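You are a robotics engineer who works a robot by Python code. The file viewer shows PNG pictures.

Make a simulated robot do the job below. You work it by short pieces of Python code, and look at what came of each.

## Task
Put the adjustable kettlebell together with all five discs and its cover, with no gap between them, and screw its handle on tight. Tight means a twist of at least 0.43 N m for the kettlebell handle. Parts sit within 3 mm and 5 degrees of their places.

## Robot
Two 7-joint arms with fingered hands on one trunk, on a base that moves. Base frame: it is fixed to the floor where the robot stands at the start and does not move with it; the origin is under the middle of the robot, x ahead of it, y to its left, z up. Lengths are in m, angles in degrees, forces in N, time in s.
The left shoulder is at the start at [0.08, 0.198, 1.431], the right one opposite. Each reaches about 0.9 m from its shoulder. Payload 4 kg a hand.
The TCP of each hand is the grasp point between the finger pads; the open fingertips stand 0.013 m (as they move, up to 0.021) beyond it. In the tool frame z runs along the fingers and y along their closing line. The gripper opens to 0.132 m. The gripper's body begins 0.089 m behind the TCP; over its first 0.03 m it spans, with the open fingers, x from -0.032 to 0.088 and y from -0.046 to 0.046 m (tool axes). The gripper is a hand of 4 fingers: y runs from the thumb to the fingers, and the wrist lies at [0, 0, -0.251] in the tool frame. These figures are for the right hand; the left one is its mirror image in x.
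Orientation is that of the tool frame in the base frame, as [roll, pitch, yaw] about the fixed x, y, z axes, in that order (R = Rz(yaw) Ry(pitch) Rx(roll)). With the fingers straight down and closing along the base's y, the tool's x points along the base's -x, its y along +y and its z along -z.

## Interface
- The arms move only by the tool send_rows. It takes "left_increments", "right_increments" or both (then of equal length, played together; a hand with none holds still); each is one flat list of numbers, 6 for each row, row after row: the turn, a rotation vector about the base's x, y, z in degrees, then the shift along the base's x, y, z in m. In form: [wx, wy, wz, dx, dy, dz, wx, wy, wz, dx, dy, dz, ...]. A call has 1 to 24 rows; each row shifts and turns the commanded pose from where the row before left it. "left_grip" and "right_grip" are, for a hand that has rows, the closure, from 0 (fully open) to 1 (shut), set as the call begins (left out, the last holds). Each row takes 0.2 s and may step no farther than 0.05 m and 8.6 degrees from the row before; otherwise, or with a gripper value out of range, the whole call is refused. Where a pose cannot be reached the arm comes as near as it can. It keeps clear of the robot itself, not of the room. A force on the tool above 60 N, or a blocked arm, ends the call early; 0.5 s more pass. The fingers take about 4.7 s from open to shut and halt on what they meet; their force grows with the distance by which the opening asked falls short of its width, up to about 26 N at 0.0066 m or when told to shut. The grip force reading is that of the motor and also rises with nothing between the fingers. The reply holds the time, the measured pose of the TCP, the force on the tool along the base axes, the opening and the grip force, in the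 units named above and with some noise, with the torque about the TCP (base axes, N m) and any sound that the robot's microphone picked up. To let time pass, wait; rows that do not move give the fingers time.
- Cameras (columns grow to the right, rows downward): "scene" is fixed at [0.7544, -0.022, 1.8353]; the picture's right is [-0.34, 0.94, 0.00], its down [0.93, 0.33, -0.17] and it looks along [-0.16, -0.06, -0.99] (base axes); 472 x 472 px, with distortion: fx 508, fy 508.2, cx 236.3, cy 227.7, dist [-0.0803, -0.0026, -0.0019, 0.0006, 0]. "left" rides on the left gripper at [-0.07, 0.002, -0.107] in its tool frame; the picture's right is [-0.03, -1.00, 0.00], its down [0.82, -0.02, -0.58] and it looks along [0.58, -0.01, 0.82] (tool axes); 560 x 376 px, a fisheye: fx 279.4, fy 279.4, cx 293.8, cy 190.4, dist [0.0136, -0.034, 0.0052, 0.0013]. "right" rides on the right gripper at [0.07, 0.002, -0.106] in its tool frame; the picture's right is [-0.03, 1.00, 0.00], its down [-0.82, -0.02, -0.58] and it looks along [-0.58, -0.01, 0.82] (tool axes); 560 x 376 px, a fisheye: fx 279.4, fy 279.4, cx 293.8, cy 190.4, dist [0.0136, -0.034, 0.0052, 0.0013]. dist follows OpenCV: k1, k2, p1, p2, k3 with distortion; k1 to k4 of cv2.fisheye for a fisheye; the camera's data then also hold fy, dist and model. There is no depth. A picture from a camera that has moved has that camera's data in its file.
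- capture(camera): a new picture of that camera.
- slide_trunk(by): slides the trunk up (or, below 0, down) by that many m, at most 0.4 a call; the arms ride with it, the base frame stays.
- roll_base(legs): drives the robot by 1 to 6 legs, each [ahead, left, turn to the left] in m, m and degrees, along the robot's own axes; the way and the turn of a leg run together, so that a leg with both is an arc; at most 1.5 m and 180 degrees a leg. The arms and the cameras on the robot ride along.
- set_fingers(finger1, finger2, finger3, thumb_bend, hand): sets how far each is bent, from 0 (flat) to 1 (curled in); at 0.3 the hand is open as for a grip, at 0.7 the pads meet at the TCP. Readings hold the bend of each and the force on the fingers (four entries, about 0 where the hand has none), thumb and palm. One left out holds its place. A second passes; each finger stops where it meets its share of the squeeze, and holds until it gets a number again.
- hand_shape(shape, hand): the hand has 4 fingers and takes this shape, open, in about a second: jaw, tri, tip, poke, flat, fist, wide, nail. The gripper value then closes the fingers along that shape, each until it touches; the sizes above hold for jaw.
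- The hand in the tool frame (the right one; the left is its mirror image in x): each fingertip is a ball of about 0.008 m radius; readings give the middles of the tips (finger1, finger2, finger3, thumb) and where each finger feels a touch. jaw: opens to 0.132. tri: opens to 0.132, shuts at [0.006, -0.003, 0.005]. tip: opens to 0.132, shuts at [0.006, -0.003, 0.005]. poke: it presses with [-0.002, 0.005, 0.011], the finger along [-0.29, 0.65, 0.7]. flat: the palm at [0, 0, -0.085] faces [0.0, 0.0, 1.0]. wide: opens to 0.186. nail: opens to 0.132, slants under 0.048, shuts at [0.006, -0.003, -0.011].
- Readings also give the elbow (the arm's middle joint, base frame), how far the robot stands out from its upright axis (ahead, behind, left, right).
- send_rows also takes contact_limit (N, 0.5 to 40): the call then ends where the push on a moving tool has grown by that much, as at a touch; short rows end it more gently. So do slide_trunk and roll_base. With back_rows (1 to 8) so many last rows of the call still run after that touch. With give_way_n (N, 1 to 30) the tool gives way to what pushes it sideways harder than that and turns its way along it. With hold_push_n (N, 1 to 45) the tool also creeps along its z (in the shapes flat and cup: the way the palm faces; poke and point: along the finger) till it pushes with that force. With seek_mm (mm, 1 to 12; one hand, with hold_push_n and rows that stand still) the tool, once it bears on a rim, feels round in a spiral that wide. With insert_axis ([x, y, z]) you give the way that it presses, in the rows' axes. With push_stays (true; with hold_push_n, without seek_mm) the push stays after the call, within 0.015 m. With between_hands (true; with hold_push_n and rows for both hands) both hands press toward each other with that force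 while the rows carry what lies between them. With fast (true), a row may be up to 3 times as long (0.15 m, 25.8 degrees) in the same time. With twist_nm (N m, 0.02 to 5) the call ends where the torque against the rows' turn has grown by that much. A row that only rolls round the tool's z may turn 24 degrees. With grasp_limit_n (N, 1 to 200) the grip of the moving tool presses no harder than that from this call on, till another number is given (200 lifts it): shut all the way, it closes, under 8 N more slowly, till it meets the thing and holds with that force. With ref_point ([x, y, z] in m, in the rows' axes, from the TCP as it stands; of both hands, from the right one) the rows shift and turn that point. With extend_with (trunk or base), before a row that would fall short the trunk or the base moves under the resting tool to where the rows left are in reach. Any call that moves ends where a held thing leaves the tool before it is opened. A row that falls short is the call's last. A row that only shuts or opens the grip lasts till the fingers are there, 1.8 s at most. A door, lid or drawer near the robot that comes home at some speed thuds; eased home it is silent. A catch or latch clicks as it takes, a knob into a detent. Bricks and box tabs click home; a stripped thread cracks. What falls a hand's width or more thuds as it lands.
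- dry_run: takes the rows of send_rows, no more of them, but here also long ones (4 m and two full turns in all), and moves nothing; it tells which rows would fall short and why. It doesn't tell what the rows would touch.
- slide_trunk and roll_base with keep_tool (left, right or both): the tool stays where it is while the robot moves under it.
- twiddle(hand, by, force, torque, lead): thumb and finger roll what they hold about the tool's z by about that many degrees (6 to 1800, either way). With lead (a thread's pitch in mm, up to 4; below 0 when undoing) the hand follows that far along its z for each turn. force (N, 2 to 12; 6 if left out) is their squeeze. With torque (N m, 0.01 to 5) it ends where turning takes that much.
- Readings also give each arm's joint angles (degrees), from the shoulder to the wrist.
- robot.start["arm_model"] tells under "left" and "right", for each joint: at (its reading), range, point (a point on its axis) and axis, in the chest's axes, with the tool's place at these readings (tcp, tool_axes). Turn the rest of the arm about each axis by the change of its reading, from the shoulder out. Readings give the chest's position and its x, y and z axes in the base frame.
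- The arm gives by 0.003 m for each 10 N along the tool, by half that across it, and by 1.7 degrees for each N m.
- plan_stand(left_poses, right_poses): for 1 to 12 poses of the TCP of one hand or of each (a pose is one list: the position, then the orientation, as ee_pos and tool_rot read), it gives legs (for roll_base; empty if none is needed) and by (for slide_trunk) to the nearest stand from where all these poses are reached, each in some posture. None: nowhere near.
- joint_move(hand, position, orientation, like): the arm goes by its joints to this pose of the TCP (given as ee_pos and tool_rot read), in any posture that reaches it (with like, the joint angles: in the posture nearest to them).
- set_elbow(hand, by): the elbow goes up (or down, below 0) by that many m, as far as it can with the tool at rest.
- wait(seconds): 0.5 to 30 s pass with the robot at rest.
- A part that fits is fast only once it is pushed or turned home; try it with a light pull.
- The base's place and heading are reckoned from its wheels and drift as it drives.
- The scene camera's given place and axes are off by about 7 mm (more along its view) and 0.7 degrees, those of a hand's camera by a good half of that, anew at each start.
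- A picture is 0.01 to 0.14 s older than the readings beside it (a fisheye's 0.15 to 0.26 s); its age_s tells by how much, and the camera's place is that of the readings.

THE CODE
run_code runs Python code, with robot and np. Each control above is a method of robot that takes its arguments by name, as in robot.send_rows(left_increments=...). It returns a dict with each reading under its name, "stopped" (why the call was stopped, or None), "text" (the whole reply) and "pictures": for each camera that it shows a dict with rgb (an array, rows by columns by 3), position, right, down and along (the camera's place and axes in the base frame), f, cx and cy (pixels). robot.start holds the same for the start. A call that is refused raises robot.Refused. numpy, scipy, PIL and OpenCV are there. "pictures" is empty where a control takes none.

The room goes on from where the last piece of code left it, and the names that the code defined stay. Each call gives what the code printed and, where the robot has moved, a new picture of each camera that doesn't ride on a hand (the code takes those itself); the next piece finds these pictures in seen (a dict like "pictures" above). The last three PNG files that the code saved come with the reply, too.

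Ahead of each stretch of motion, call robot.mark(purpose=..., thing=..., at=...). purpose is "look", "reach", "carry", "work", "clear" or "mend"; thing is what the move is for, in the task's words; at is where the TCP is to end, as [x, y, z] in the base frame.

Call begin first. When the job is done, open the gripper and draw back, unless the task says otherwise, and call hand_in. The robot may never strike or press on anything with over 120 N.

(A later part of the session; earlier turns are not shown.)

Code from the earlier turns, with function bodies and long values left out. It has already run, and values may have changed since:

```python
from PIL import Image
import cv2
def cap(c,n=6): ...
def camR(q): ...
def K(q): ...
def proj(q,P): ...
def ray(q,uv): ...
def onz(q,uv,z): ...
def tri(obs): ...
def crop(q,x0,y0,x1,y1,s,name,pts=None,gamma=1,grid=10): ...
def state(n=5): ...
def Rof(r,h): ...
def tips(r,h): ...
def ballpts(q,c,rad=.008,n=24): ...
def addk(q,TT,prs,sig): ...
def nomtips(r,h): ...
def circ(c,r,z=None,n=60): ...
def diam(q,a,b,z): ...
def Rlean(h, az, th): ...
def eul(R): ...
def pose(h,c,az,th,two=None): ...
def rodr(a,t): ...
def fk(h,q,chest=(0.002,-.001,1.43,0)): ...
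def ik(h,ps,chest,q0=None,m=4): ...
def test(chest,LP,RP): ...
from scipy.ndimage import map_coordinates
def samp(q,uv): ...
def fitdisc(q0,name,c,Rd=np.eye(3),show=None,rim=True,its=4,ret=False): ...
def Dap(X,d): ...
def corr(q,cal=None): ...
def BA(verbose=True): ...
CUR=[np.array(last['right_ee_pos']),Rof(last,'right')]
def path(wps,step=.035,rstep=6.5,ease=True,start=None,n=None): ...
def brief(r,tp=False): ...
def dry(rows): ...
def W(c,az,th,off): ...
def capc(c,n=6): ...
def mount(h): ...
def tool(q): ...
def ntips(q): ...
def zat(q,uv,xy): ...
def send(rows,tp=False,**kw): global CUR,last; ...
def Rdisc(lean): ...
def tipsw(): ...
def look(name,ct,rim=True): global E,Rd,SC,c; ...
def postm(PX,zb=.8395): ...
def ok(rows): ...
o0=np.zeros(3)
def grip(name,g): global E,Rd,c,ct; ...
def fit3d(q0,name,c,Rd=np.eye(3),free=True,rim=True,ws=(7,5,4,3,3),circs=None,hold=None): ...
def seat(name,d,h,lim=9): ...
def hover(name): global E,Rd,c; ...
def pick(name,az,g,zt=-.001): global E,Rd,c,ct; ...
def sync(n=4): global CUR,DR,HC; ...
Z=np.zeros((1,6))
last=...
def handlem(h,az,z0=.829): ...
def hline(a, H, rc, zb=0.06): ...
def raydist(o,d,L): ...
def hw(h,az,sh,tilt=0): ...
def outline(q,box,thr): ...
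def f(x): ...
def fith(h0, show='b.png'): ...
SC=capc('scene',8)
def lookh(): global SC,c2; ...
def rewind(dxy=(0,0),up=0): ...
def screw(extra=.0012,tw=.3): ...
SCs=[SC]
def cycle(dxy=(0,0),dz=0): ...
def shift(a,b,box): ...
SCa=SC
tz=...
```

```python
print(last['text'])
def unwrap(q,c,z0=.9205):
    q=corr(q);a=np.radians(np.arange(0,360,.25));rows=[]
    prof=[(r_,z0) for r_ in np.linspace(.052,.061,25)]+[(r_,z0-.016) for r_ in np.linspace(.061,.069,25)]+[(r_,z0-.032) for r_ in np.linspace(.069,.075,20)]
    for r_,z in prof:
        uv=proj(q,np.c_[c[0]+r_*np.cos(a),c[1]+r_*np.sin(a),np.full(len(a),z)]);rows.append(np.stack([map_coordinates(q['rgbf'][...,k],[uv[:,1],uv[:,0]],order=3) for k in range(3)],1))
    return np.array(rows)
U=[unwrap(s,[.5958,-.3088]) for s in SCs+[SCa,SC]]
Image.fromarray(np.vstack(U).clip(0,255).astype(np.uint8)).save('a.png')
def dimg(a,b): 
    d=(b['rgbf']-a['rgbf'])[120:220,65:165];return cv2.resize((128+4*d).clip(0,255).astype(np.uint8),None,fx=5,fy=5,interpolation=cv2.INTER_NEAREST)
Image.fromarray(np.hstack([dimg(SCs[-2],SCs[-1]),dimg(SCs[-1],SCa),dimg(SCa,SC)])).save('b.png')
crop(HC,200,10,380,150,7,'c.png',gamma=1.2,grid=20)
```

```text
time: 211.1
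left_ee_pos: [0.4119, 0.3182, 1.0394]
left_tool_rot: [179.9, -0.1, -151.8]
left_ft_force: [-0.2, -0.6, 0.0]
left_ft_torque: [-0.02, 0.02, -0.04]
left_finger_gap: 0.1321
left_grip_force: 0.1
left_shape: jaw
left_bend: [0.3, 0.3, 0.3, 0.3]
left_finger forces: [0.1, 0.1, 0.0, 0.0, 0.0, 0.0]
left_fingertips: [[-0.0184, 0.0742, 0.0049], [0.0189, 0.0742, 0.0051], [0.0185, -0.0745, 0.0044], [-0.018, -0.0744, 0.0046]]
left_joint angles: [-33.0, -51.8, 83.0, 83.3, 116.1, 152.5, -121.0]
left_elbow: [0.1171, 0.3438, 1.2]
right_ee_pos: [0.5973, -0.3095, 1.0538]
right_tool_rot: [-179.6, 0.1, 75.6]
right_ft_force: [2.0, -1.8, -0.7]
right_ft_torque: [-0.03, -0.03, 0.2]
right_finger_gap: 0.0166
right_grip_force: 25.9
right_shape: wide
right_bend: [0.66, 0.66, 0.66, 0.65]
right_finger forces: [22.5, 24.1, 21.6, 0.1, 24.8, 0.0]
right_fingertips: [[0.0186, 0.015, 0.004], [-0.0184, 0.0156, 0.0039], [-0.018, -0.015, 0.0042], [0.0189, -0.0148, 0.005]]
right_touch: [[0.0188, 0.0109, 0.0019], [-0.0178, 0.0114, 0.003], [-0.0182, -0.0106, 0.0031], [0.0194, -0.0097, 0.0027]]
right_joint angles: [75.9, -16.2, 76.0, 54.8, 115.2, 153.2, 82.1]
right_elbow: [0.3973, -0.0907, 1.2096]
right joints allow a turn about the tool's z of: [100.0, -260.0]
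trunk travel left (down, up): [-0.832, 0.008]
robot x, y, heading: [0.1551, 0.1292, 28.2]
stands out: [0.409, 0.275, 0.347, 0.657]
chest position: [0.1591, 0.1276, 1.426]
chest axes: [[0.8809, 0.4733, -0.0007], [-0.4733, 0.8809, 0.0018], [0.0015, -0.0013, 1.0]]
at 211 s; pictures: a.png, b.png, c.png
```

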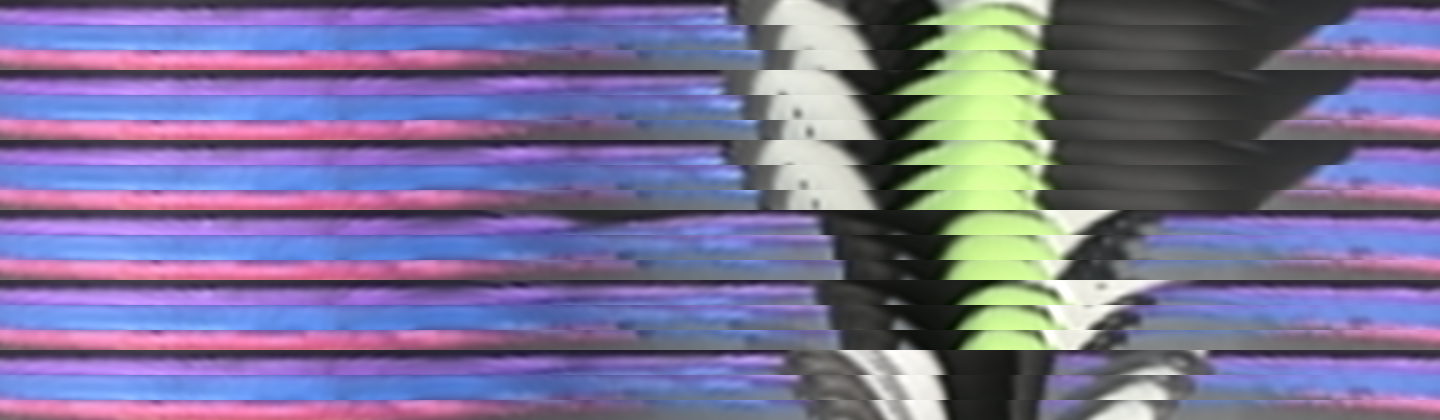

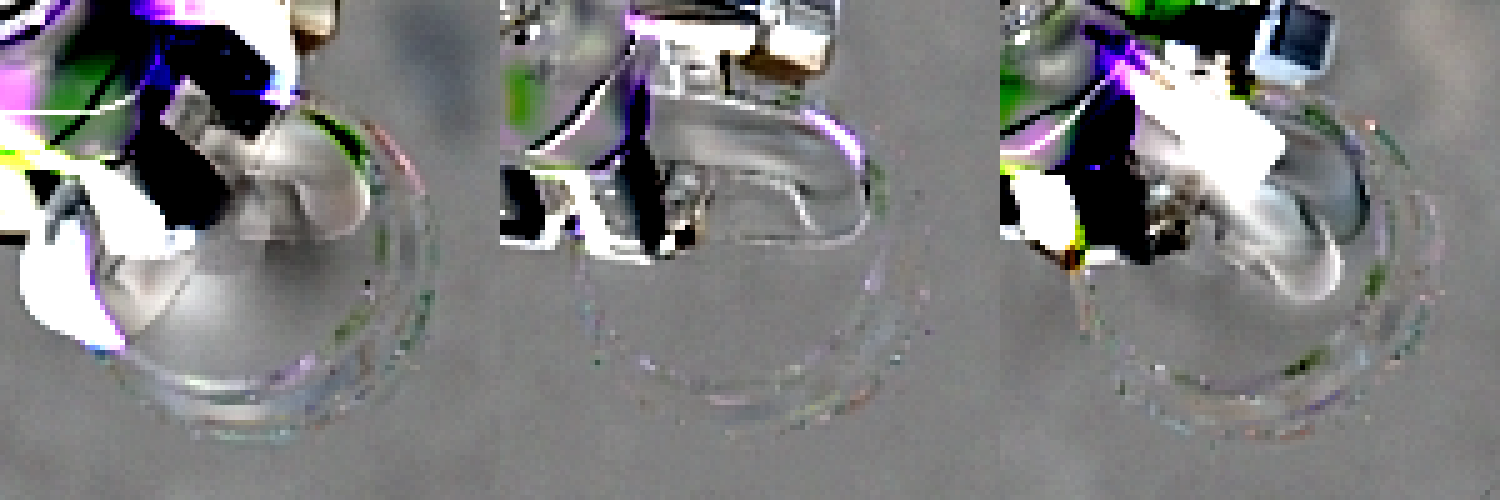

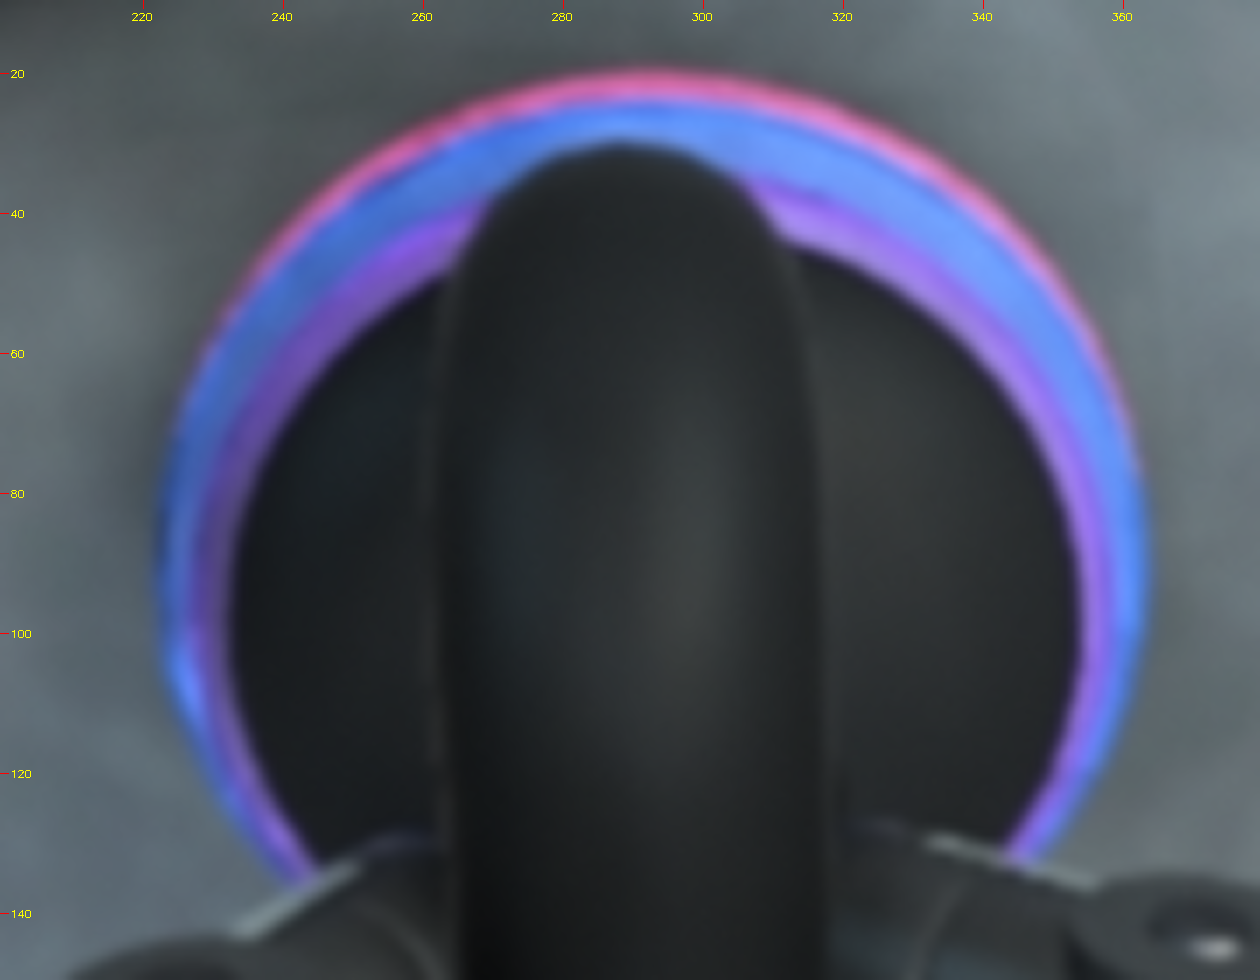

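```python
SCb=SC
r=send([[0,0,-2.5,0,0,-.00001]]*20,twist_nm=.43,tp=True);lookh()
U=[unwrap(s,[.5958,-.3088]) for s in [SCs[-1],SCa,SCb,SC]]
Image.fromarray(np.vstack(U).clip(0,255).astype(np.uint8)).save('b.png')
```

```text
t 215.4 stopped stopped in row 12 (right hand): the torque grew by the amount asked; the commanded pose is now the measured one pos [0.5966, -0.3098, 1.0523] rot [180.0, 0.4, 50.8] F [0.5, -2.5, -0.5] T [-0.06, -0.04, 0.41] gap 0.0178 grip 26.1 ff [22.1, 24.2, 21.2, 0.0, 26.4, 0.0] q [75.8, -14.1, 70.2, 60.7, 110.1, 158.8, 102.0] chest z 1.426
[[0.0179, 0.0139, 0.0031], [-0.018, 0.0155, 0.0053], [-0.0181, -0.0142, 0.0038], [0.018, -0.0147, 0.0038]] [0.67, 0.66, 0.67, 0.64]
  | right_touch: [[0.0185, 0.0101, 0.0022], [-0.0198, 0.0123, 0.0025], [-0.018, -0.0087, 0.0023], [0.0177, -0.0111, 0.0019]]
  | right joints allow a turn about the tool's z of: [70.0, -290.0]
  | stopped in row 12 (right hand): the torque grew by the amount asked; the commanded pose is now the measured one
  true [ 0.5962 -0.3105  1.0543] [-179.95    0.43   50.74] true-cmd [ 0.0002 -0.0005  0.0009] DR [-0.0011 -0.0008 -0.0154] [-0.54  0.04 25.06]
  3d purple [ 0.5966 -0.3115  0.918 ] normal [-0. -0.  1.] bias 0.29 n 234 res 0.37 in tool [0.0005 0.0011 0.1363] lean [ 0.43 -0.05]
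at 215 s; pictures: scene, a.png, c.png, b.png
```

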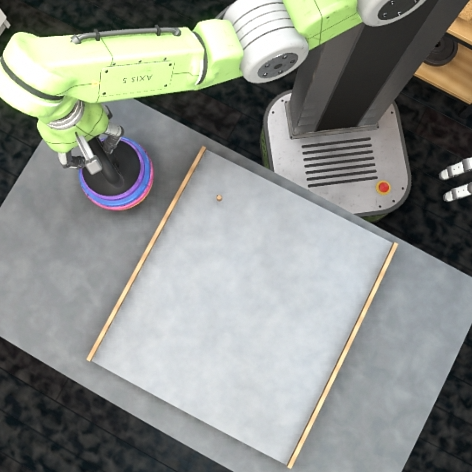

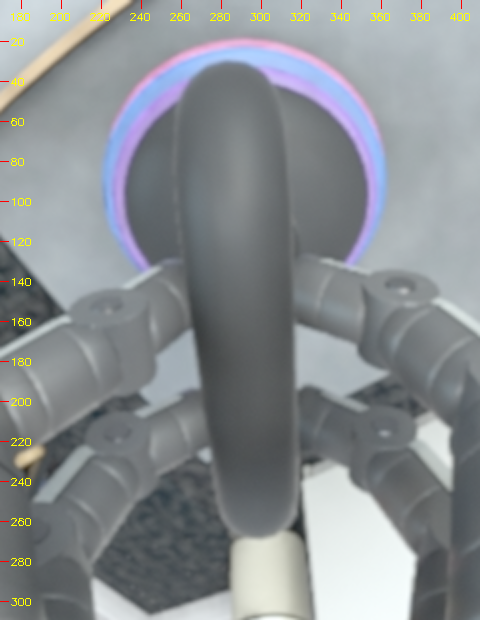

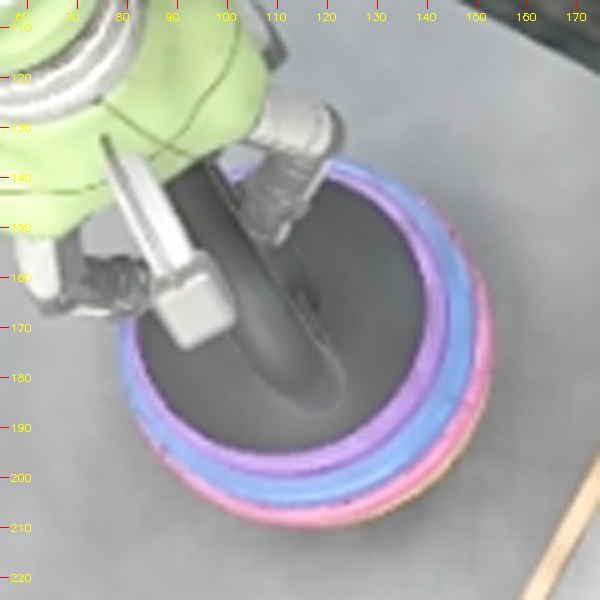

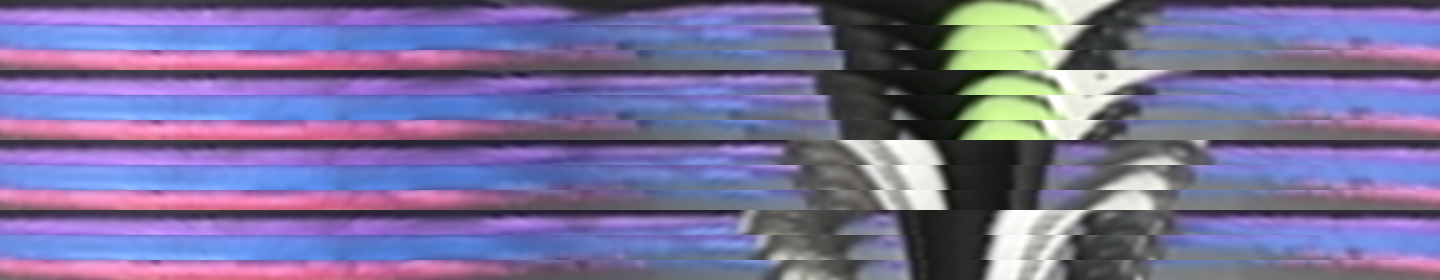

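```python
SCc=SC
r=send([[0,0,-1.75,0,0,0]]*4+[[0]*6]*2,twist_nm=.38,tp=True);lookh()
U=[unwrap(s,[.5958,-.3088]) for s in [SCb,SCc,SC]]
Image.fromarray(np.vstack(U).clip(0,255).astype(np.uint8)).save('b.png')
```

```text
t 218.6 stopped None pos [0.5967, -0.3098, 1.0522] rot [179.9, 0.5, 44.5] F [0.7, -1.8, 0.1] T [-0.06, -0.05, 0.79] gap 0.0186 grip 25.8 ff [21.1, 25.9, 19.6, 0.0, 27.6, 0.0] q [75.7, -14.0, 69.5, 61.2, 110.6, 158.0, 109.0] chest z 1.4282
[[0.0179, 0.0139, 0.0031], [-0.0176, 0.0171, 0.005], [-0.0184, -0.0132, 0.0038], [0.0182, -0.0159, 0.0041]] [0.67, 0.65, 0.67, 0.64]
  | left_mean force: [-0.11, -0.03, -0.04]
  | right_mean force: [0.45, -0.36, 0.02]
  | right_touch: [[0.0183, 0.009, 0.0024], [-0.0188, 0.0133, 0.0027], [-0.018, -0.0091, 0.0025], [0.0181, -0.0119, 0.0024]]
  | right joints allow a turn about the tool's z of: [60.0, -300.0]
  true [ 0.5968 -0.31    1.0522] [179.83   0.54  44.47] true-cmd [ 0.0007  0.0004 -0.0022] DR [-0.0004 -0.0004 -0.0176] [-0.23 -0.08  0.73]
  3d purple [ 0.5974 -0.3111  0.9168] normal [ 0. -0.  1.] bias 0.35 n 236 res 0.41 in tool [0.0009 0.0007 0.1354] lean [0.54 0.17]
at 219 s; pictures: scene, a.png, c.png, b.png
```

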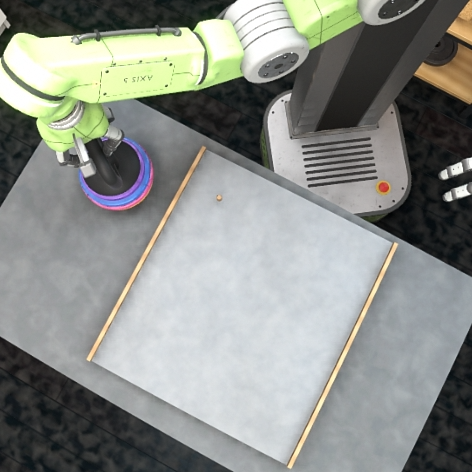

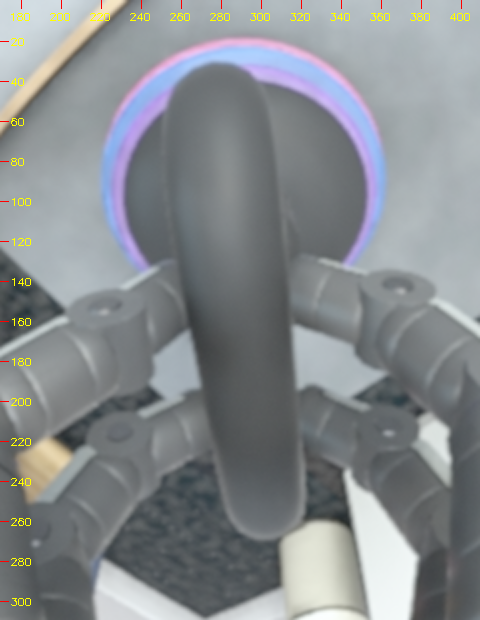

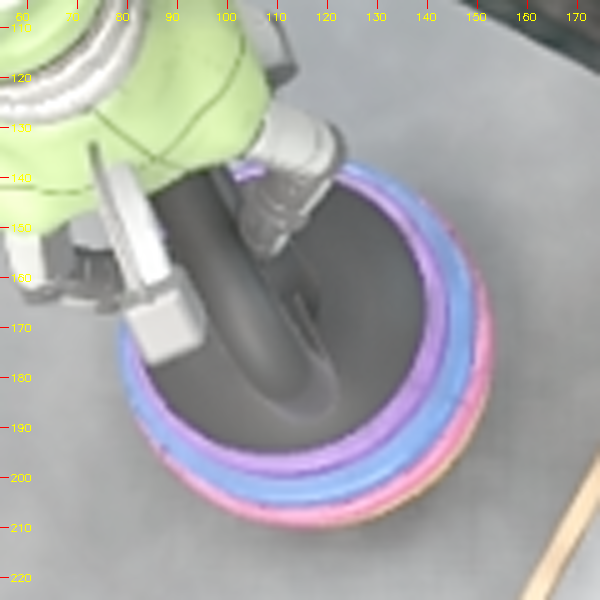

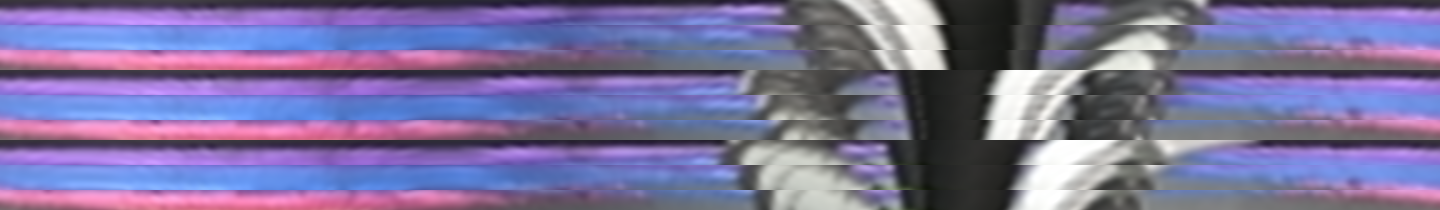

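```python
az=eul(CUR[1])[2]
wps=[W([*CUR[0][:2],1.083],az,0,o0),W([.615,-.27,1.088],az,0,o0),W([.69,-.09,1.055],az,0,o0)]
rows=np.r_[Z,path(wps,step=.026),Z]
if ok(rows):
    robot.mark(purpose='clear',thing='handle',at=[.69,-.09,1.055])
    r=send(rows,right_grip=.3);SC=capc('scene',8);HC=capc('right',8)
    crop(HC,0,0,560,376,2,'a.png',gamma=.7,grid=0);crop(SC,55,105,175,225,7,'c.png',gamma=.55)
    u=proj(corr(HC),[.5965,-.31,.95])[0].astype(int);print(u)
    crop(HC,max(0,u[0]-80),max(0,u[1]-95),u[0]+80,min(376,u[1]+95),6,'b.png',gamma=.55)
```

```text
15 every row is in reach
t 224.1 stopped None pos [0.6891, -0.0896, 1.0551] rot [-179.6, -0.1, 43.2] F [0.0, -0.7, -0.7] T [0.03, 0.03, 0.02] gap 0.1289 grip 0.1 ff [0.0, 0.0, 0.1, 0.0, 0.0, 0.1] q [41.1, -25.2, 80.4, 60.8, 112.2, 157.2, 146.1] chest z 1.4242
  | right joints allow a turn about the tool's z of: [30.0, -330.0]
  true [ 0.6886 -0.0894  1.0551] [-179.71    0.01   43.26] true-cmd [-0.0014  0.0006  0.0001] DR [-0.0018  0.0002 -0.0174] [ 0.2   0.21 -1.21]
[371 276]
at 224 s; pictures: scene, a.png, c.png, b.png
```

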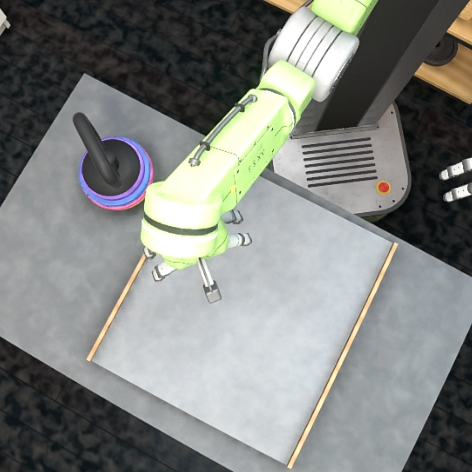

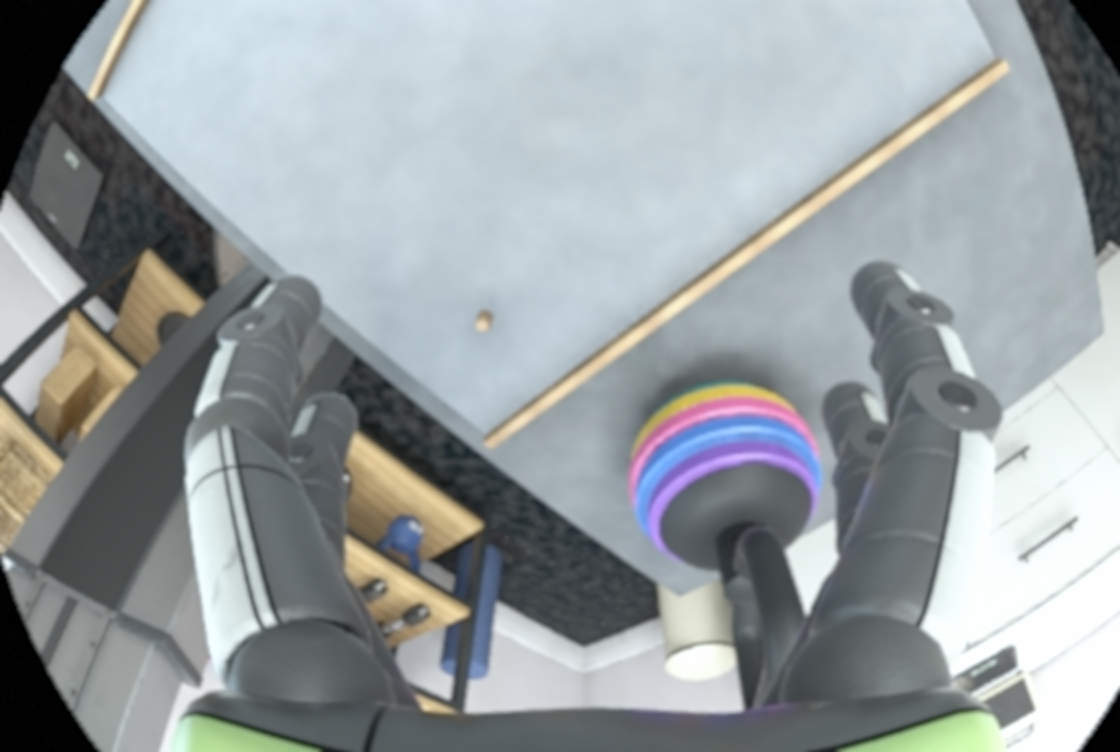

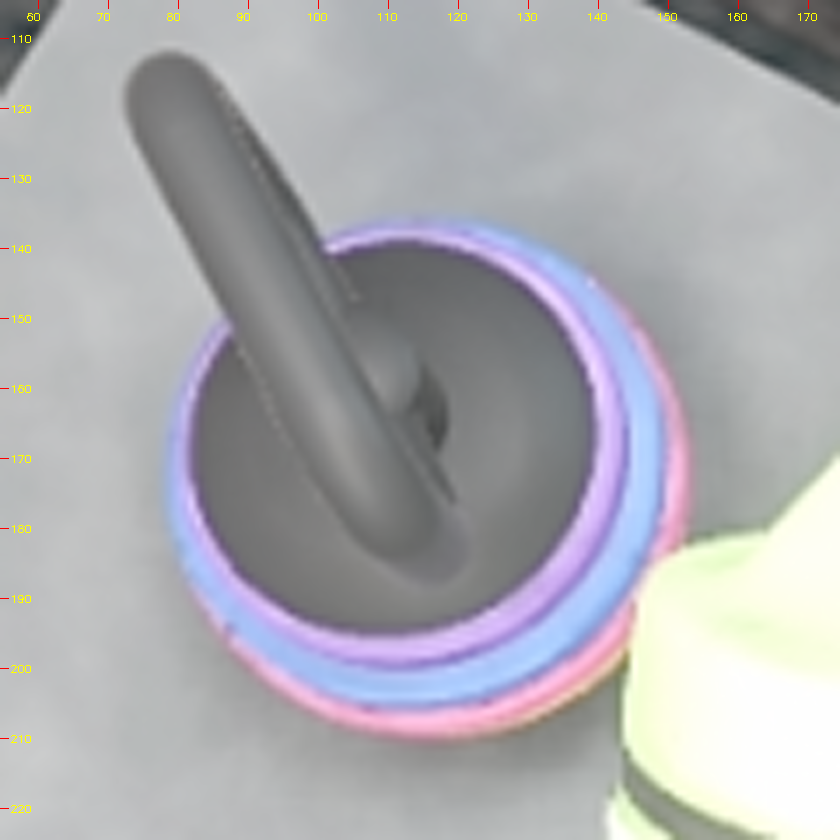

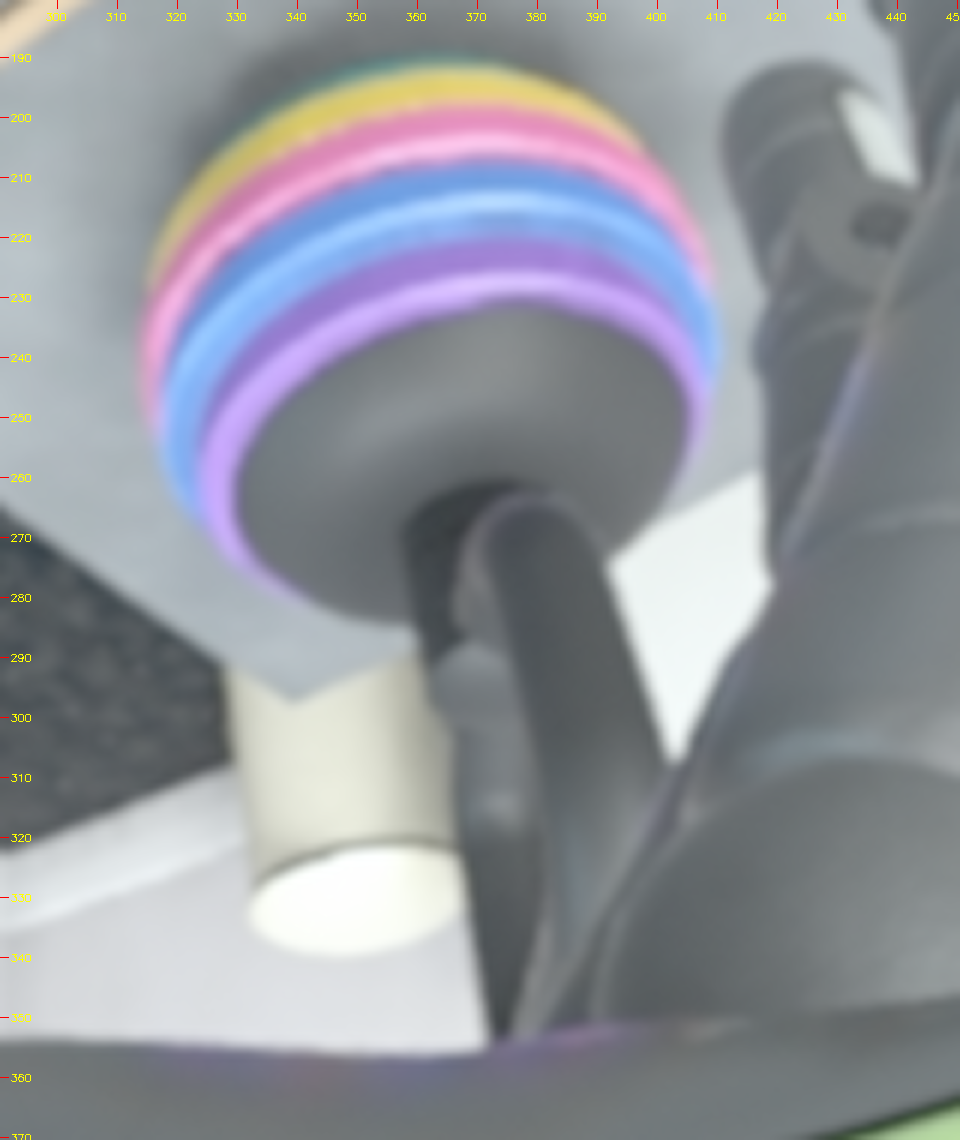

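Request:
hand_in()

```text
Handed in.
```

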